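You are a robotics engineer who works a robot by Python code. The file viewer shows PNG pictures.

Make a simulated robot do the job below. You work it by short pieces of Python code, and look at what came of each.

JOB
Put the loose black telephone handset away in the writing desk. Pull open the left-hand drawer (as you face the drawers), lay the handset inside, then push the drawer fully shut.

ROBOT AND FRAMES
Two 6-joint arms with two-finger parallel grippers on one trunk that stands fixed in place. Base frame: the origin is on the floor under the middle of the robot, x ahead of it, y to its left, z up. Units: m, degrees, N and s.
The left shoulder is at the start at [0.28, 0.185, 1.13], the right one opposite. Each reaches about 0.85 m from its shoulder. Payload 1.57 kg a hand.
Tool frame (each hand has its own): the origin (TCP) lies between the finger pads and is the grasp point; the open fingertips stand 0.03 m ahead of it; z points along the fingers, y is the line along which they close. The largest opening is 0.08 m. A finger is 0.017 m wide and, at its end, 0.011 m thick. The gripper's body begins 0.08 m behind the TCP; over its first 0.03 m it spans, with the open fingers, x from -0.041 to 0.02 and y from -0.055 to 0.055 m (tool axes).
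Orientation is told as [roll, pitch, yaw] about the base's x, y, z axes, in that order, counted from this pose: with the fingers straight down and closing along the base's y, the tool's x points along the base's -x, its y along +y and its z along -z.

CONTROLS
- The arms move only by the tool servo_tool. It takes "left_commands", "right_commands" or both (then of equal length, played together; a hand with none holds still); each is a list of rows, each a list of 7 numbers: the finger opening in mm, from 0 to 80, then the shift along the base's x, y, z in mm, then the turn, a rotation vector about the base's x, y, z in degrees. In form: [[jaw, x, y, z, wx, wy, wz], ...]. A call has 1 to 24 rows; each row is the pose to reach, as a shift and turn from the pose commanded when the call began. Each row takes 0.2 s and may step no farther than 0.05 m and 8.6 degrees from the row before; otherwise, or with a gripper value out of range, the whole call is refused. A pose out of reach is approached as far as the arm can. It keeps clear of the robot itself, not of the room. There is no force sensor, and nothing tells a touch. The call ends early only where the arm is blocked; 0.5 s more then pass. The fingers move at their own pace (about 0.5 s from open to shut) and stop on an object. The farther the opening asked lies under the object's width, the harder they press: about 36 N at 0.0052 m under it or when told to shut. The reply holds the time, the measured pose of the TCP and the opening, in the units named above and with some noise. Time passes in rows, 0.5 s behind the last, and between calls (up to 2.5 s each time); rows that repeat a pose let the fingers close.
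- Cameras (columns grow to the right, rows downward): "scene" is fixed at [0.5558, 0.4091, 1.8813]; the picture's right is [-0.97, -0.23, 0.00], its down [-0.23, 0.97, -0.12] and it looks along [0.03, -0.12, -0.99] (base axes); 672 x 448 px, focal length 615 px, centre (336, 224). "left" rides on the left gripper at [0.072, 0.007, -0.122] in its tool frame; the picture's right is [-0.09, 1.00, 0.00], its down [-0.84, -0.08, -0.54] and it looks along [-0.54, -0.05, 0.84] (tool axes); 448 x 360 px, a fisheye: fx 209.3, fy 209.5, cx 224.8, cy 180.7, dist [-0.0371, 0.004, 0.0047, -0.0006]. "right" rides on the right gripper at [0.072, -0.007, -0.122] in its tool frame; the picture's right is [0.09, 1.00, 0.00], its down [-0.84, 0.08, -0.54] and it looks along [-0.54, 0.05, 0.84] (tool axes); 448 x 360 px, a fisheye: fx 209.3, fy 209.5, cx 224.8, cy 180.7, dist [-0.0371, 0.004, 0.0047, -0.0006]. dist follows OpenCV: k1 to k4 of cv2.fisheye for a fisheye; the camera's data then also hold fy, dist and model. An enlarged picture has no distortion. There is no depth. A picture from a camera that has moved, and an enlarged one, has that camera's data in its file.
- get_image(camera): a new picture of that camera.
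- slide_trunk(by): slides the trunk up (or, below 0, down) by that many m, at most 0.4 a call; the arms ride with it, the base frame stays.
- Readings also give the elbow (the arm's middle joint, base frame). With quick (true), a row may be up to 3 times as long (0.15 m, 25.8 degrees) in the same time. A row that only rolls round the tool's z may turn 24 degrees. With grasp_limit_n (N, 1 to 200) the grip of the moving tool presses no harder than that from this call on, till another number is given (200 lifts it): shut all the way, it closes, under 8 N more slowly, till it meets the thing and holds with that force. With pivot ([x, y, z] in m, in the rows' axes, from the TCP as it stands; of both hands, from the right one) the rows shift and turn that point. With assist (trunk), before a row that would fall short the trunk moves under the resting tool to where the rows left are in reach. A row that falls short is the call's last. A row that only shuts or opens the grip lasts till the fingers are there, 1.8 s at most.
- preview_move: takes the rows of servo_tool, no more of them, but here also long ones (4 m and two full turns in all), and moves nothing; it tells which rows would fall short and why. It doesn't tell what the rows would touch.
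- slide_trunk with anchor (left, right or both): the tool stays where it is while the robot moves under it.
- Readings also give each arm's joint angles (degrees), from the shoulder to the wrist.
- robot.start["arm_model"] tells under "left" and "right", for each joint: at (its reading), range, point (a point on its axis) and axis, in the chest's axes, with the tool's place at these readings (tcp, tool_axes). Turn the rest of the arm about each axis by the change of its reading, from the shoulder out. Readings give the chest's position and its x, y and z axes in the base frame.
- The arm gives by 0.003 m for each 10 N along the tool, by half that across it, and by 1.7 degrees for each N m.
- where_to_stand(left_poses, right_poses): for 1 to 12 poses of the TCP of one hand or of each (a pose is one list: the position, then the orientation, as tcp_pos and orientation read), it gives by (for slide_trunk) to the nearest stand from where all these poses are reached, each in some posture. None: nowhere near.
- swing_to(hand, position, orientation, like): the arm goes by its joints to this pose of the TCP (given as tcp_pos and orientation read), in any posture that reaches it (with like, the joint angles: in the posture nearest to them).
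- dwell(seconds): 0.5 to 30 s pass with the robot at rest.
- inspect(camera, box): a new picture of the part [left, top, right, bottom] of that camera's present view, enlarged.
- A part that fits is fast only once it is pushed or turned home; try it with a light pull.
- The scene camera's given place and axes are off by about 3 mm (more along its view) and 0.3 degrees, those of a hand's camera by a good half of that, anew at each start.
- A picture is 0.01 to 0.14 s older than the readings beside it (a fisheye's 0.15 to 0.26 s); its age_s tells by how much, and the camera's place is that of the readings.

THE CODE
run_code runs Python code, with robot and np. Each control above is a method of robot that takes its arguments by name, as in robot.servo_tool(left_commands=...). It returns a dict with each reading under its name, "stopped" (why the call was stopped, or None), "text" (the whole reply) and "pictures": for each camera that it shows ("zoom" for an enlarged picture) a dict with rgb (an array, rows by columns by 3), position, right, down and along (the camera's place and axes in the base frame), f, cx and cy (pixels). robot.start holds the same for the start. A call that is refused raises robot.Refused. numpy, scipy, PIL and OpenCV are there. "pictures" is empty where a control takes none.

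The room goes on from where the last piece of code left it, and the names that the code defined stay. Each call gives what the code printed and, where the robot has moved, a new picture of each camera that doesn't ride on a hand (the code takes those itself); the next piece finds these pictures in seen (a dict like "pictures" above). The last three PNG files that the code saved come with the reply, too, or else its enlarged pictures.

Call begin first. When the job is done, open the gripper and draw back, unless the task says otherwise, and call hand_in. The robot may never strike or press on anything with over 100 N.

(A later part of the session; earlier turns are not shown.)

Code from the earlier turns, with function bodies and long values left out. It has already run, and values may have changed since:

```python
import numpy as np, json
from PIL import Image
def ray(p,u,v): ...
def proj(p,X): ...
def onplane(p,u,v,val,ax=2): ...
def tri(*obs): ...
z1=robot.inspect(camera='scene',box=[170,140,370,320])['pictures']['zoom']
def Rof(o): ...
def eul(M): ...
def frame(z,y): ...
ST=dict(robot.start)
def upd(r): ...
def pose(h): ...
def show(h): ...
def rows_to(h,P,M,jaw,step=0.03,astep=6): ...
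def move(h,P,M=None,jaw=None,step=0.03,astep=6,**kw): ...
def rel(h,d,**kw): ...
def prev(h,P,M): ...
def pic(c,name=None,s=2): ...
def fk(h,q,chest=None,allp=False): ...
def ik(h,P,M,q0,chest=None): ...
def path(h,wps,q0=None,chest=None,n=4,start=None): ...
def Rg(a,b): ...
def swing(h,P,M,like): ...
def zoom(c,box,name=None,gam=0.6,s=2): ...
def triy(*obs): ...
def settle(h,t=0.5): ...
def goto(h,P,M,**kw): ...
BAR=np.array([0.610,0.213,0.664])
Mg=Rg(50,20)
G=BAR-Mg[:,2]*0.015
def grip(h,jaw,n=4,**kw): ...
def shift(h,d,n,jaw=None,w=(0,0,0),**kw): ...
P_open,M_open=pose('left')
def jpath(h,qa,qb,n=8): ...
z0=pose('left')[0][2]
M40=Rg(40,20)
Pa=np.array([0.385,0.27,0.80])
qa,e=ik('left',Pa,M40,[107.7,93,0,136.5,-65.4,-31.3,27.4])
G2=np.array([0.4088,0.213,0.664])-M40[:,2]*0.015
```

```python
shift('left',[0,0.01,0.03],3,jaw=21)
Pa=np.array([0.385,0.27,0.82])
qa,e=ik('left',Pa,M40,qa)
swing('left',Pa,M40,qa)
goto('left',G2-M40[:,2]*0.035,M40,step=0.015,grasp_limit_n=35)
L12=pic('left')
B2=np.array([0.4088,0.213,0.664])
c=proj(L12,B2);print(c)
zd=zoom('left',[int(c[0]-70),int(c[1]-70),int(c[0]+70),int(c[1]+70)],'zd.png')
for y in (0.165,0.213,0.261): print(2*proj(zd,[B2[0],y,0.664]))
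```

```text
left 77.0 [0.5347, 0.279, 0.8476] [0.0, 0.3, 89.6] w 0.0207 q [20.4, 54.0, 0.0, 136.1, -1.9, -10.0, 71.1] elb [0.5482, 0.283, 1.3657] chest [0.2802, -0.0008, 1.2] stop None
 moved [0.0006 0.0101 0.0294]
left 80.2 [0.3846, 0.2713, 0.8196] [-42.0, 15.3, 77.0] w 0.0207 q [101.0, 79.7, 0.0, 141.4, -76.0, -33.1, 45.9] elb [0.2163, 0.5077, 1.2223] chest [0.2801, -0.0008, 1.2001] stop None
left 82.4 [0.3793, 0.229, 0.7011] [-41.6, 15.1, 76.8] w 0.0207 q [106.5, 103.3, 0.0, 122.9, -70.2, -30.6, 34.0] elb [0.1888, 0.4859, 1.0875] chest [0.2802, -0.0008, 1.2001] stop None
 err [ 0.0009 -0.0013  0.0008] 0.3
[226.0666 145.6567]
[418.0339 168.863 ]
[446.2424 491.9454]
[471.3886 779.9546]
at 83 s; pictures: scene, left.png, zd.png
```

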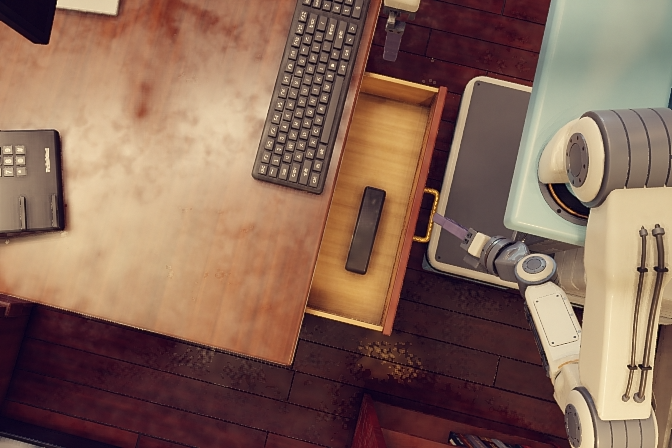

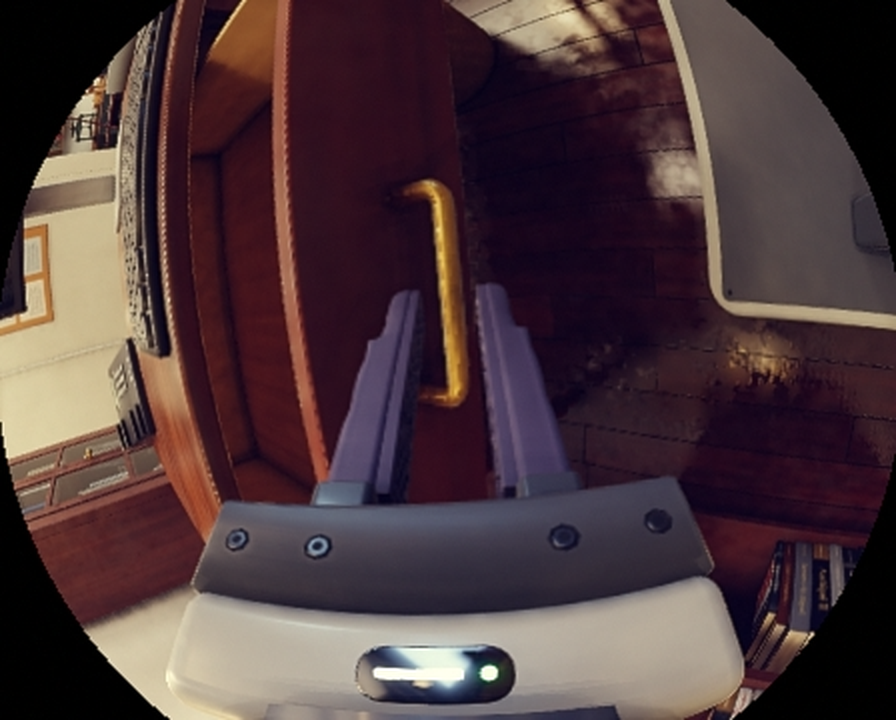

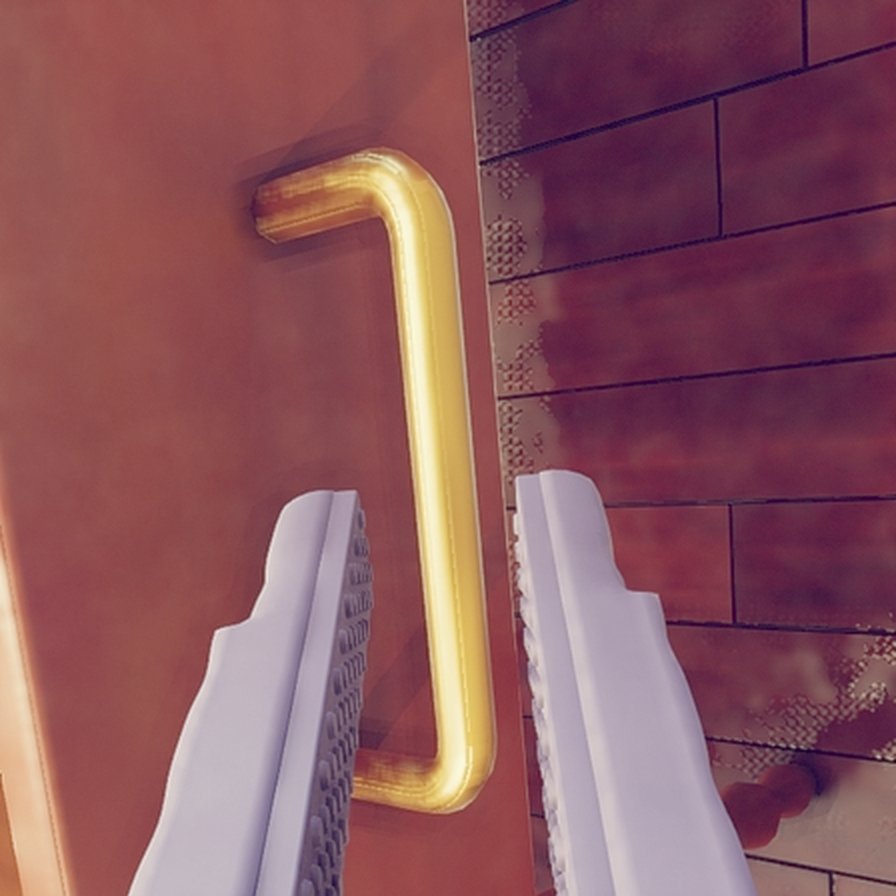

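```python
goto('left',G2,M40,step=0.01)
grip('left',0,grasp_limit_n=35);settle('left')
def barpos(): return pose('left')[0]+pose('left')[1][:,2]*0.015
print(barpos())
assert 0.007<ST['left_gripper_width']<0.012
piv=[float(x) for x in pose('left')[1][:,2]*0.015]
shift('left',[0.075,0,0],16,w=(0,-10,0),pivot=piv);print(barpos())
S1=robot.get_image(camera='scene')['pictures']['scene'];Image.fromarray(S1['rgb']).save('s1.png')
shift('left',[0.105,0,0],20);print(barpos())
pic('left');pic('right');
```

```text
left 84.2 [0.3994, 0.2169, 0.6749] [-41.5, 15.3, 76.8] w 0.0207 q [98.1, 108.6, 0.0, 118.4, -66.5, -36.5, 36.7] elb [0.2356, 0.4826, 1.0619] chest [0.2801, -0.0008, 1.2001] stop None
 err [-0.0003 -0.0013 -0.0001] 0.3
left 85.8 [0.3999, 0.2167, 0.6754] [-41.8, 15.3, 77.1] w 0.0095 q [98.4, 108.6, 0.0, 118.4, -66.8, -36.6, 37.1] elb [0.2376, 0.4796, 1.0628] chest [0.2802, -0.0008, 1.2001] stop None
left 86.3 [0.3999, 0.2167, 0.6754] [-41.8, 15.4, 77.1] w 0.0095 q [98.4, 108.6, 0.0, 118.4, -66.9, -36.6, 37.2] elb [0.2376, 0.4796, 1.0628] chest [0.2802, -0.0008, 1.2001] stop None
[0.409  0.2116 0.6646]
left 90.4 [0.4703, 0.2185, 0.6725] [-51.2, 13.2, 74.7] w 0.0095 q [75.2, 112.0, 0.0, 112.1, -67.7, -57.2, 52.1] elb [0.3547, 0.4653, 1.0453] chest [0.28, -0.0009, 1.2001] stop None
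 moved [ 0.0704  0.0018 -0.0029]
[0.481  0.2133 0.6633]
left 95.5 [0.5761, 0.2177, 0.6729] [-51.2, 13.2, 74.7] w 0.0095 q [39.2, 106.5, 0.0, 107.0, -49.3, -71.1, 74.8] elb [0.5167, 0.3773, 1.0702] chest [0.28, -0.0008, 1.2001] stop None
 moved [ 0.1058 -0.0008  0.0004]
[0.5868 0.2125 0.6637]
at 95 s; pictures: scene, s1.png, left.png, right.png
```

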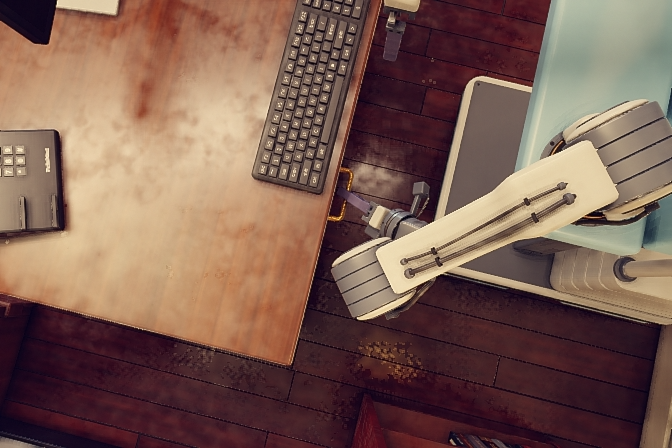

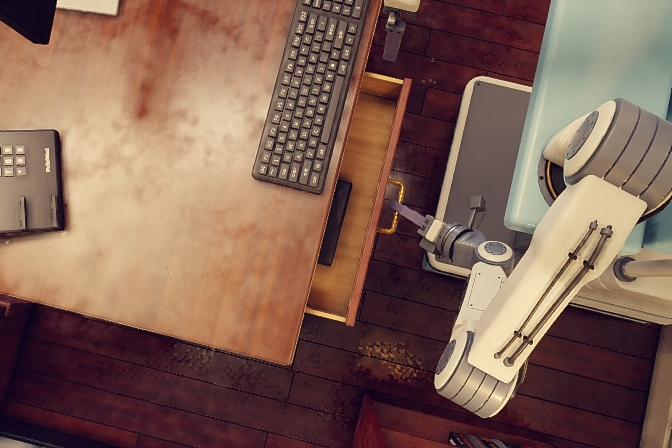

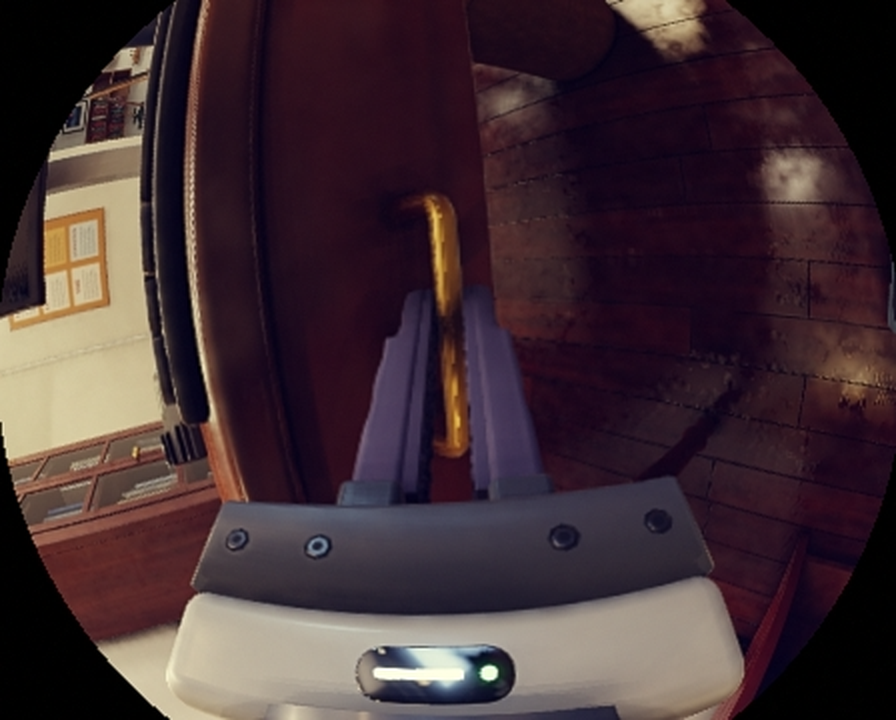

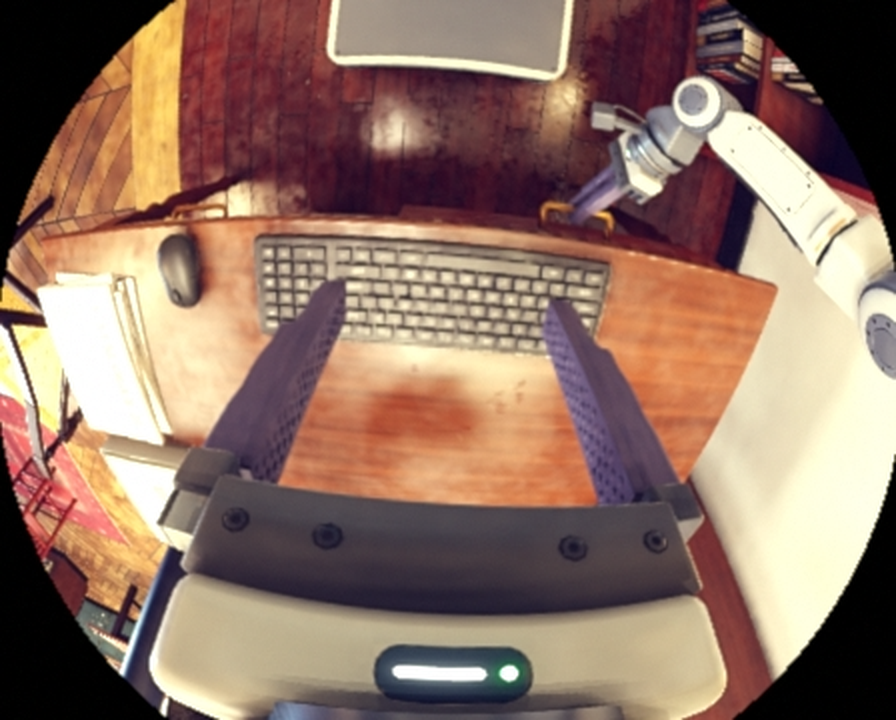

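```python
shift('left',[0.017,0,0],6);print(barpos())
x0=pose('left')[0][0]
for i in range(5):
    shift('left',[0.003,0,0],2)
    lag=x0+0.003*(i+1)-pose('left')[0][0];print('lag',round(lag,4),barpos())
    if lag>0.0035: break
L13=pic('left')
c=proj(L13,BAR)
zf2=zoom('left',[int(c[0]-70),int(c[1]-70),int(c[0]+70),int(c[1]+70)],'zf.png')
```

```text
left 97.5 [0.5923, 0.2182, 0.6726] [-51.3, 13.3, 74.6] w 0.0095 q [36.2, 105.6, 0.0, 105.6, -47.9, -70.7, 77.8] elb [0.5292, 0.3658, 1.0782] chest [0.28, -0.0009, 1.2001] stop None
 moved [ 0.0162  0.0005 -0.0003]
[0.603  0.213  0.6635]
left 98.8 [0.5951, 0.2178, 0.6729] [-51.3, 13.3, 74.6] w 0.0095 q [35.6, 105.4, 0.0, 105.2, -47.6, -70.6, 78.4] elb [0.529, 0.3655, 1.0796] chest [0.28, -0.0009, 1.2001] stop None
 moved [ 0.0028 -0.0004  0.0003]
lag 0.0002 [0.6058 0.2126 0.6638]
left 100.0 [0.5975, 0.2182, 0.6729] [-51.3, 13.2, 74.6] w 0.0095 q [35.1, 105.2, 0.0, 104.9, -47.3, -70.5, 78.9] elb [0.5331, 0.3624, 1.082] chest [0.28, -0.0009, 1.2001] stop None
 moved [0.0024 0.0004 0.    ]
lag 0.0008 [0.6082 0.213  0.6638]
left 101.0 [0.6002, 0.2173, 0.6726] [-51.3, 13.3, 74.6] w 0.0095 q [34.9, 105.1, 0.0, 104.8, -47.2, -70.4, 79.2] elb [0.5336, 0.3592, 1.0821] chest [0.2799, -0.0009, 1.2001] stop None
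 moved [ 0.0027 -0.0009 -0.0003]
lag 0.0011 [0.6109 0.2121 0.6635]
left 102.3 [0.6002, 0.2173, 0.6726] [-51.3, 13.2, 74.6] w 0.0095 q [34.8, 105.1, 0.0, 104.8, -47.0, -70.5, 79.1] elb [0.5336, 0.3592, 1.0821] chest [0.2797, -0.0007, 1.2002] stop None
 moved [0. 0. 0.]
lag 0.0041 [0.6109 0.2121 0.6635]
at 102 s; pictures: scene, left.png, zf.png
```

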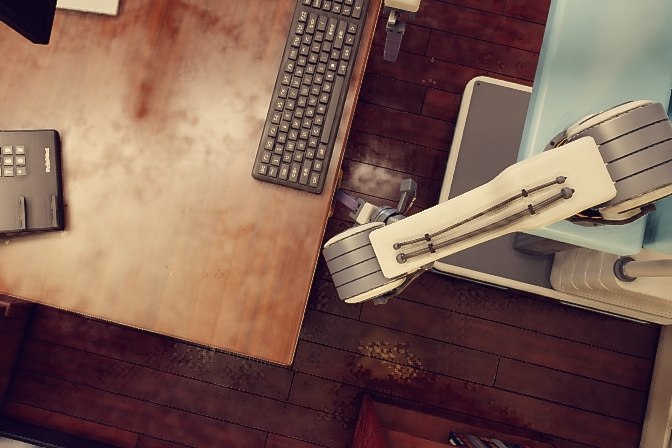

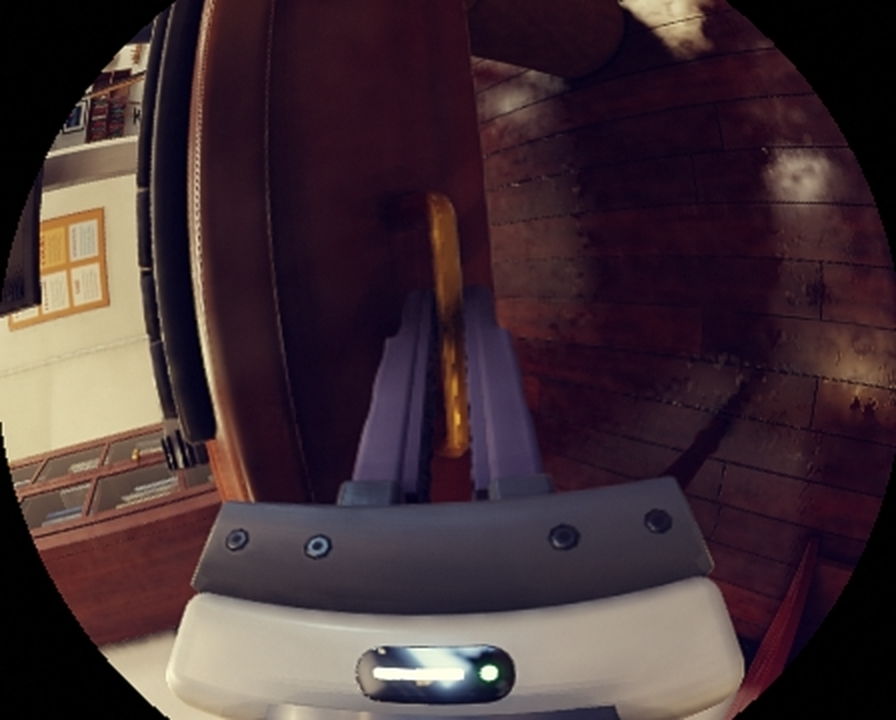

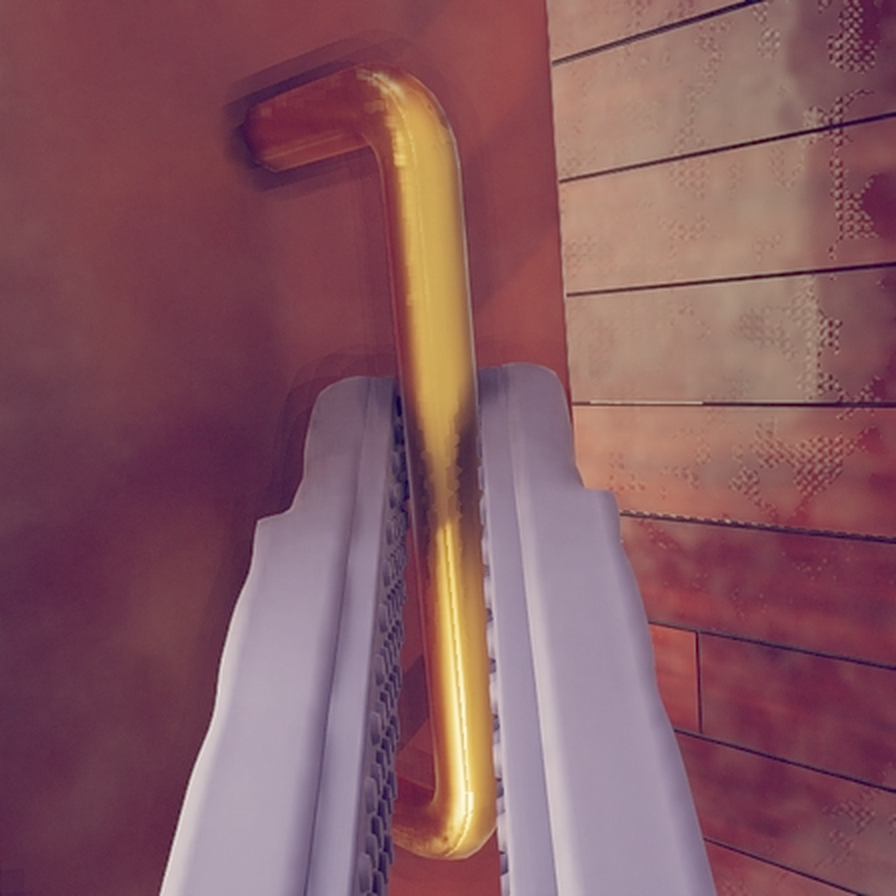

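```python
shift('left',[-0.0035,0,0],2)
grip('left',22,n=3);settle('left')
zt=pose('left')[1][:,2]
shift('left',-zt*0.035,6)
L14=pic('left')
c=proj(L14,BAR)
zg=zoom('left',[int(c[0]-70),int(c[1]-70),int(c[0]+70),int(c[1]+70)],'zg.png')
for y in (0.165,0.213,0.261): print(2*proj(zg,[0.610,y,0.664]))
goto('left',np.array([0.49,0.30,0.78]),Rg(40,20),step=0.02)
grip('left',80,n=3);settle('left')
zs2=zoom('scene',[170,140,370,320],'zs.png',gam=1,s=1)
pic('right');
```

```text
left 103.4 [0.6001, 0.2173, 0.6726] [-51.5, 12.8, 74.7] w 0.0095 q [34.8, 105.3, 0.0, 104.8, -47.0, -70.9, 78.8] elb [0.5323, 0.3596, 1.0812] chest [0.2799, -0.0008, 1.2001] stop None
 moved [-0.0001  0.      0.    ]
left 104.4 [0.6034, 0.2185, 0.6718] [-51.6, 12.2, 74.5] w 0.0219 q [34.2, 105.2, 0.0, 104.5, -46.2, -71.2, 78.7] elb [0.5339, 0.3579, 1.0794] chest [0.2802, -0.0009, 1.2] stop None
left 104.9 [0.6032, 0.2185, 0.6718] [-51.6, 12.2, 74.5] w 0.0219 q [34.2, 105.2, 0.0, 104.5, -46.2, -71.2, 78.7] elb [0.5339, 0.3579, 1.0794] chest [0.2802, -0.0008, 1.2] stop None
left 107.1 [0.5768, 0.2288, 0.693] [-51.6, 12.2, 74.5] w 0.0219 q [41.5, 102.9, 0.0, 110.7, -50.6, -70.8, 73.0] elb [0.5107, 0.3901, 1.0926] chest [0.2802, -0.0008, 1.2] stop None
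 moved [-0.0264  0.0103  0.0212]
[419.0191 161.4691]
[448.0562 491.3286]
[473.8049 783.8334]
left 109.1 [0.4916, 0.2995, 0.7815] [-41.9, 15.2, 76.9] w 0.0219 q [68.6, 82.3, 0.0, 129.7, -66.7, -48.6, 67.9] elb [0.4, 0.4912, 1.2081] chest [0.2802, -0.0008, 1.2] stop None
 err [ 0.0015 -0.0005  0.0015] 0.29
left 110.8 [0.4917, 0.2995, 0.7812] [-42.0, 15.3, 76.9] w 0.0799 q [68.6, 82.3, 0.0, 129.6, -66.7, -48.6, 68.1] elb [0.4042, 0.4917, 1.2069] chest [0.2802, -0.0008, 1.2] stop None
left 111.3 [0.4917, 0.2995, 0.7812] [-42.0, 15.3, 76.9] w 0.0799 q [68.6, 82.3, 0.0, 129.6, -66.7, -48.6, 68.1] elb [0.4042, 0.4917, 1.2069] chest [0.2802, -0.0008, 1.2] stop None
at 111 s; pictures: scene, zg.png, zs.png, right.png
```

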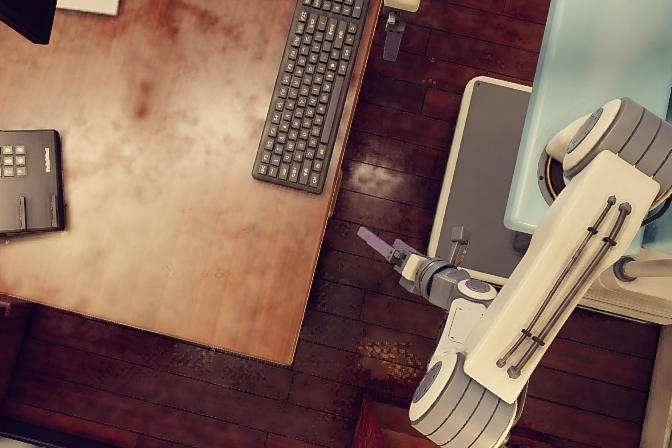

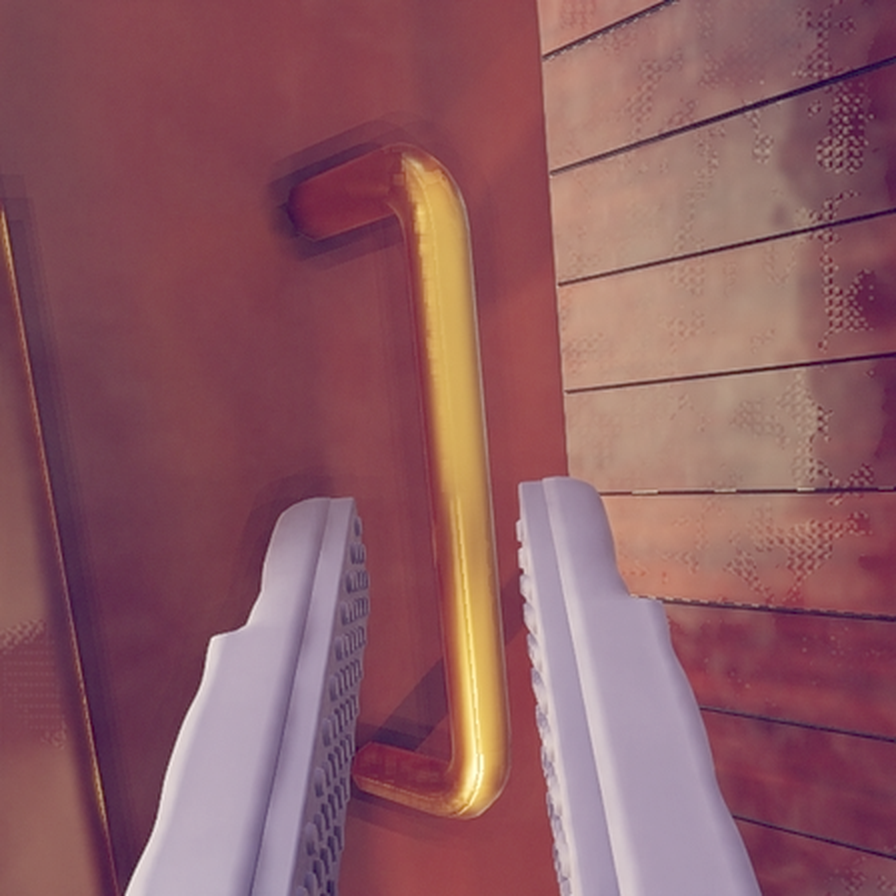

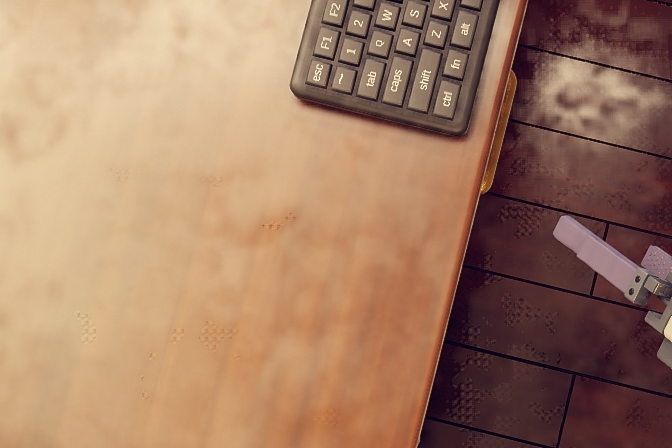

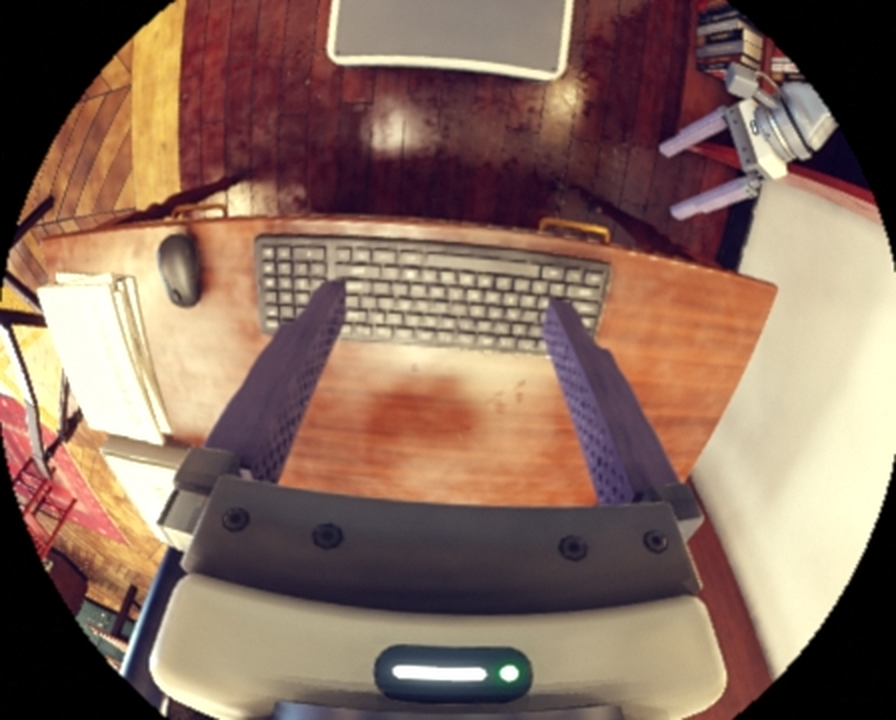

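```python
A=z1['rgb'][55:210,465:535];B=zs2['rgb'][55:210,465:535]
Image.fromarray(np.hstack([A,B])).resize((140*6,155*6),Image.BICUBIC).save('cmp.png')
def edge(im):
    out=[]
    for v in range(90,175):
        g=im[v,470:530].astype(float); s=g[:,0]+g[:,1]-2*g[:,2]
        th=(s.max()+s[-6:].mean())/2*0+70
        i=np.where(s>th)[0].max(); out.append(i+(s[i]-th)/(s[i]-s[i+1]))
    return np.array(out)
d=edge(zs2['rgb'])-edge(z1['rgb']);print('px',d.mean(),d.std(),'mm',d.mean()*1.22/z1['f']*1000)
```

```text
px 2.8398827380209086 4.369341945330223 mm 2.2619683622024604
at 111 s; pictures: cmp.png
```

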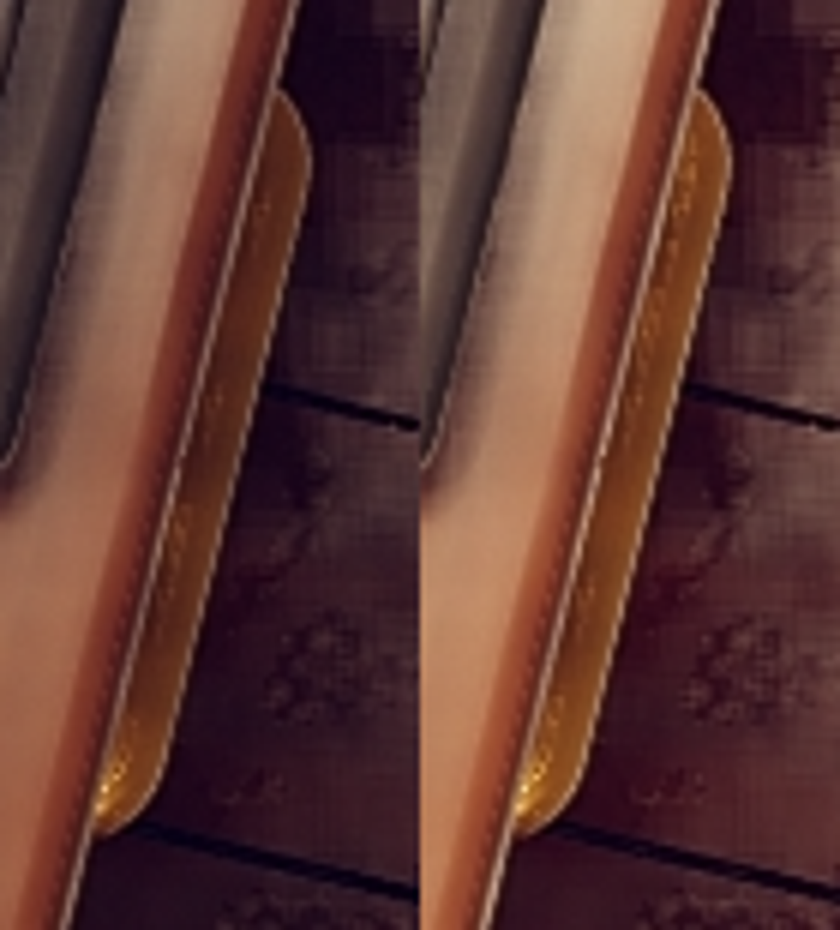

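```python
def rim(im):
    out=[]
    for v in range(90,175):
        u0=int(round(465+ (311-(v*6-55*6-170)*(311-165)/(770-170))/6))
        g=im[v,u0-4:u0+6].astype(float)[:,1]; dg=np.clip(g[:-1]-g[1:],0,None)**2
        out.append(u0-4+(dg*np.arange(len(dg))).sum()/dg.sum())
    return np.array(out)
d=rim(zs2['rgb'])-rim(z1['rgb']);print('px',np.median(d),d.std(),'mm',np.median(d)*1.22/z1['f']*1000)
```

```text
px 0.012487468845222338 0.03900896528211592 mm 0.009946276680271105
at 111 s; pictures: none, as the robot has not moved
```

Request:
hand_in()

```text
Handed in.
```

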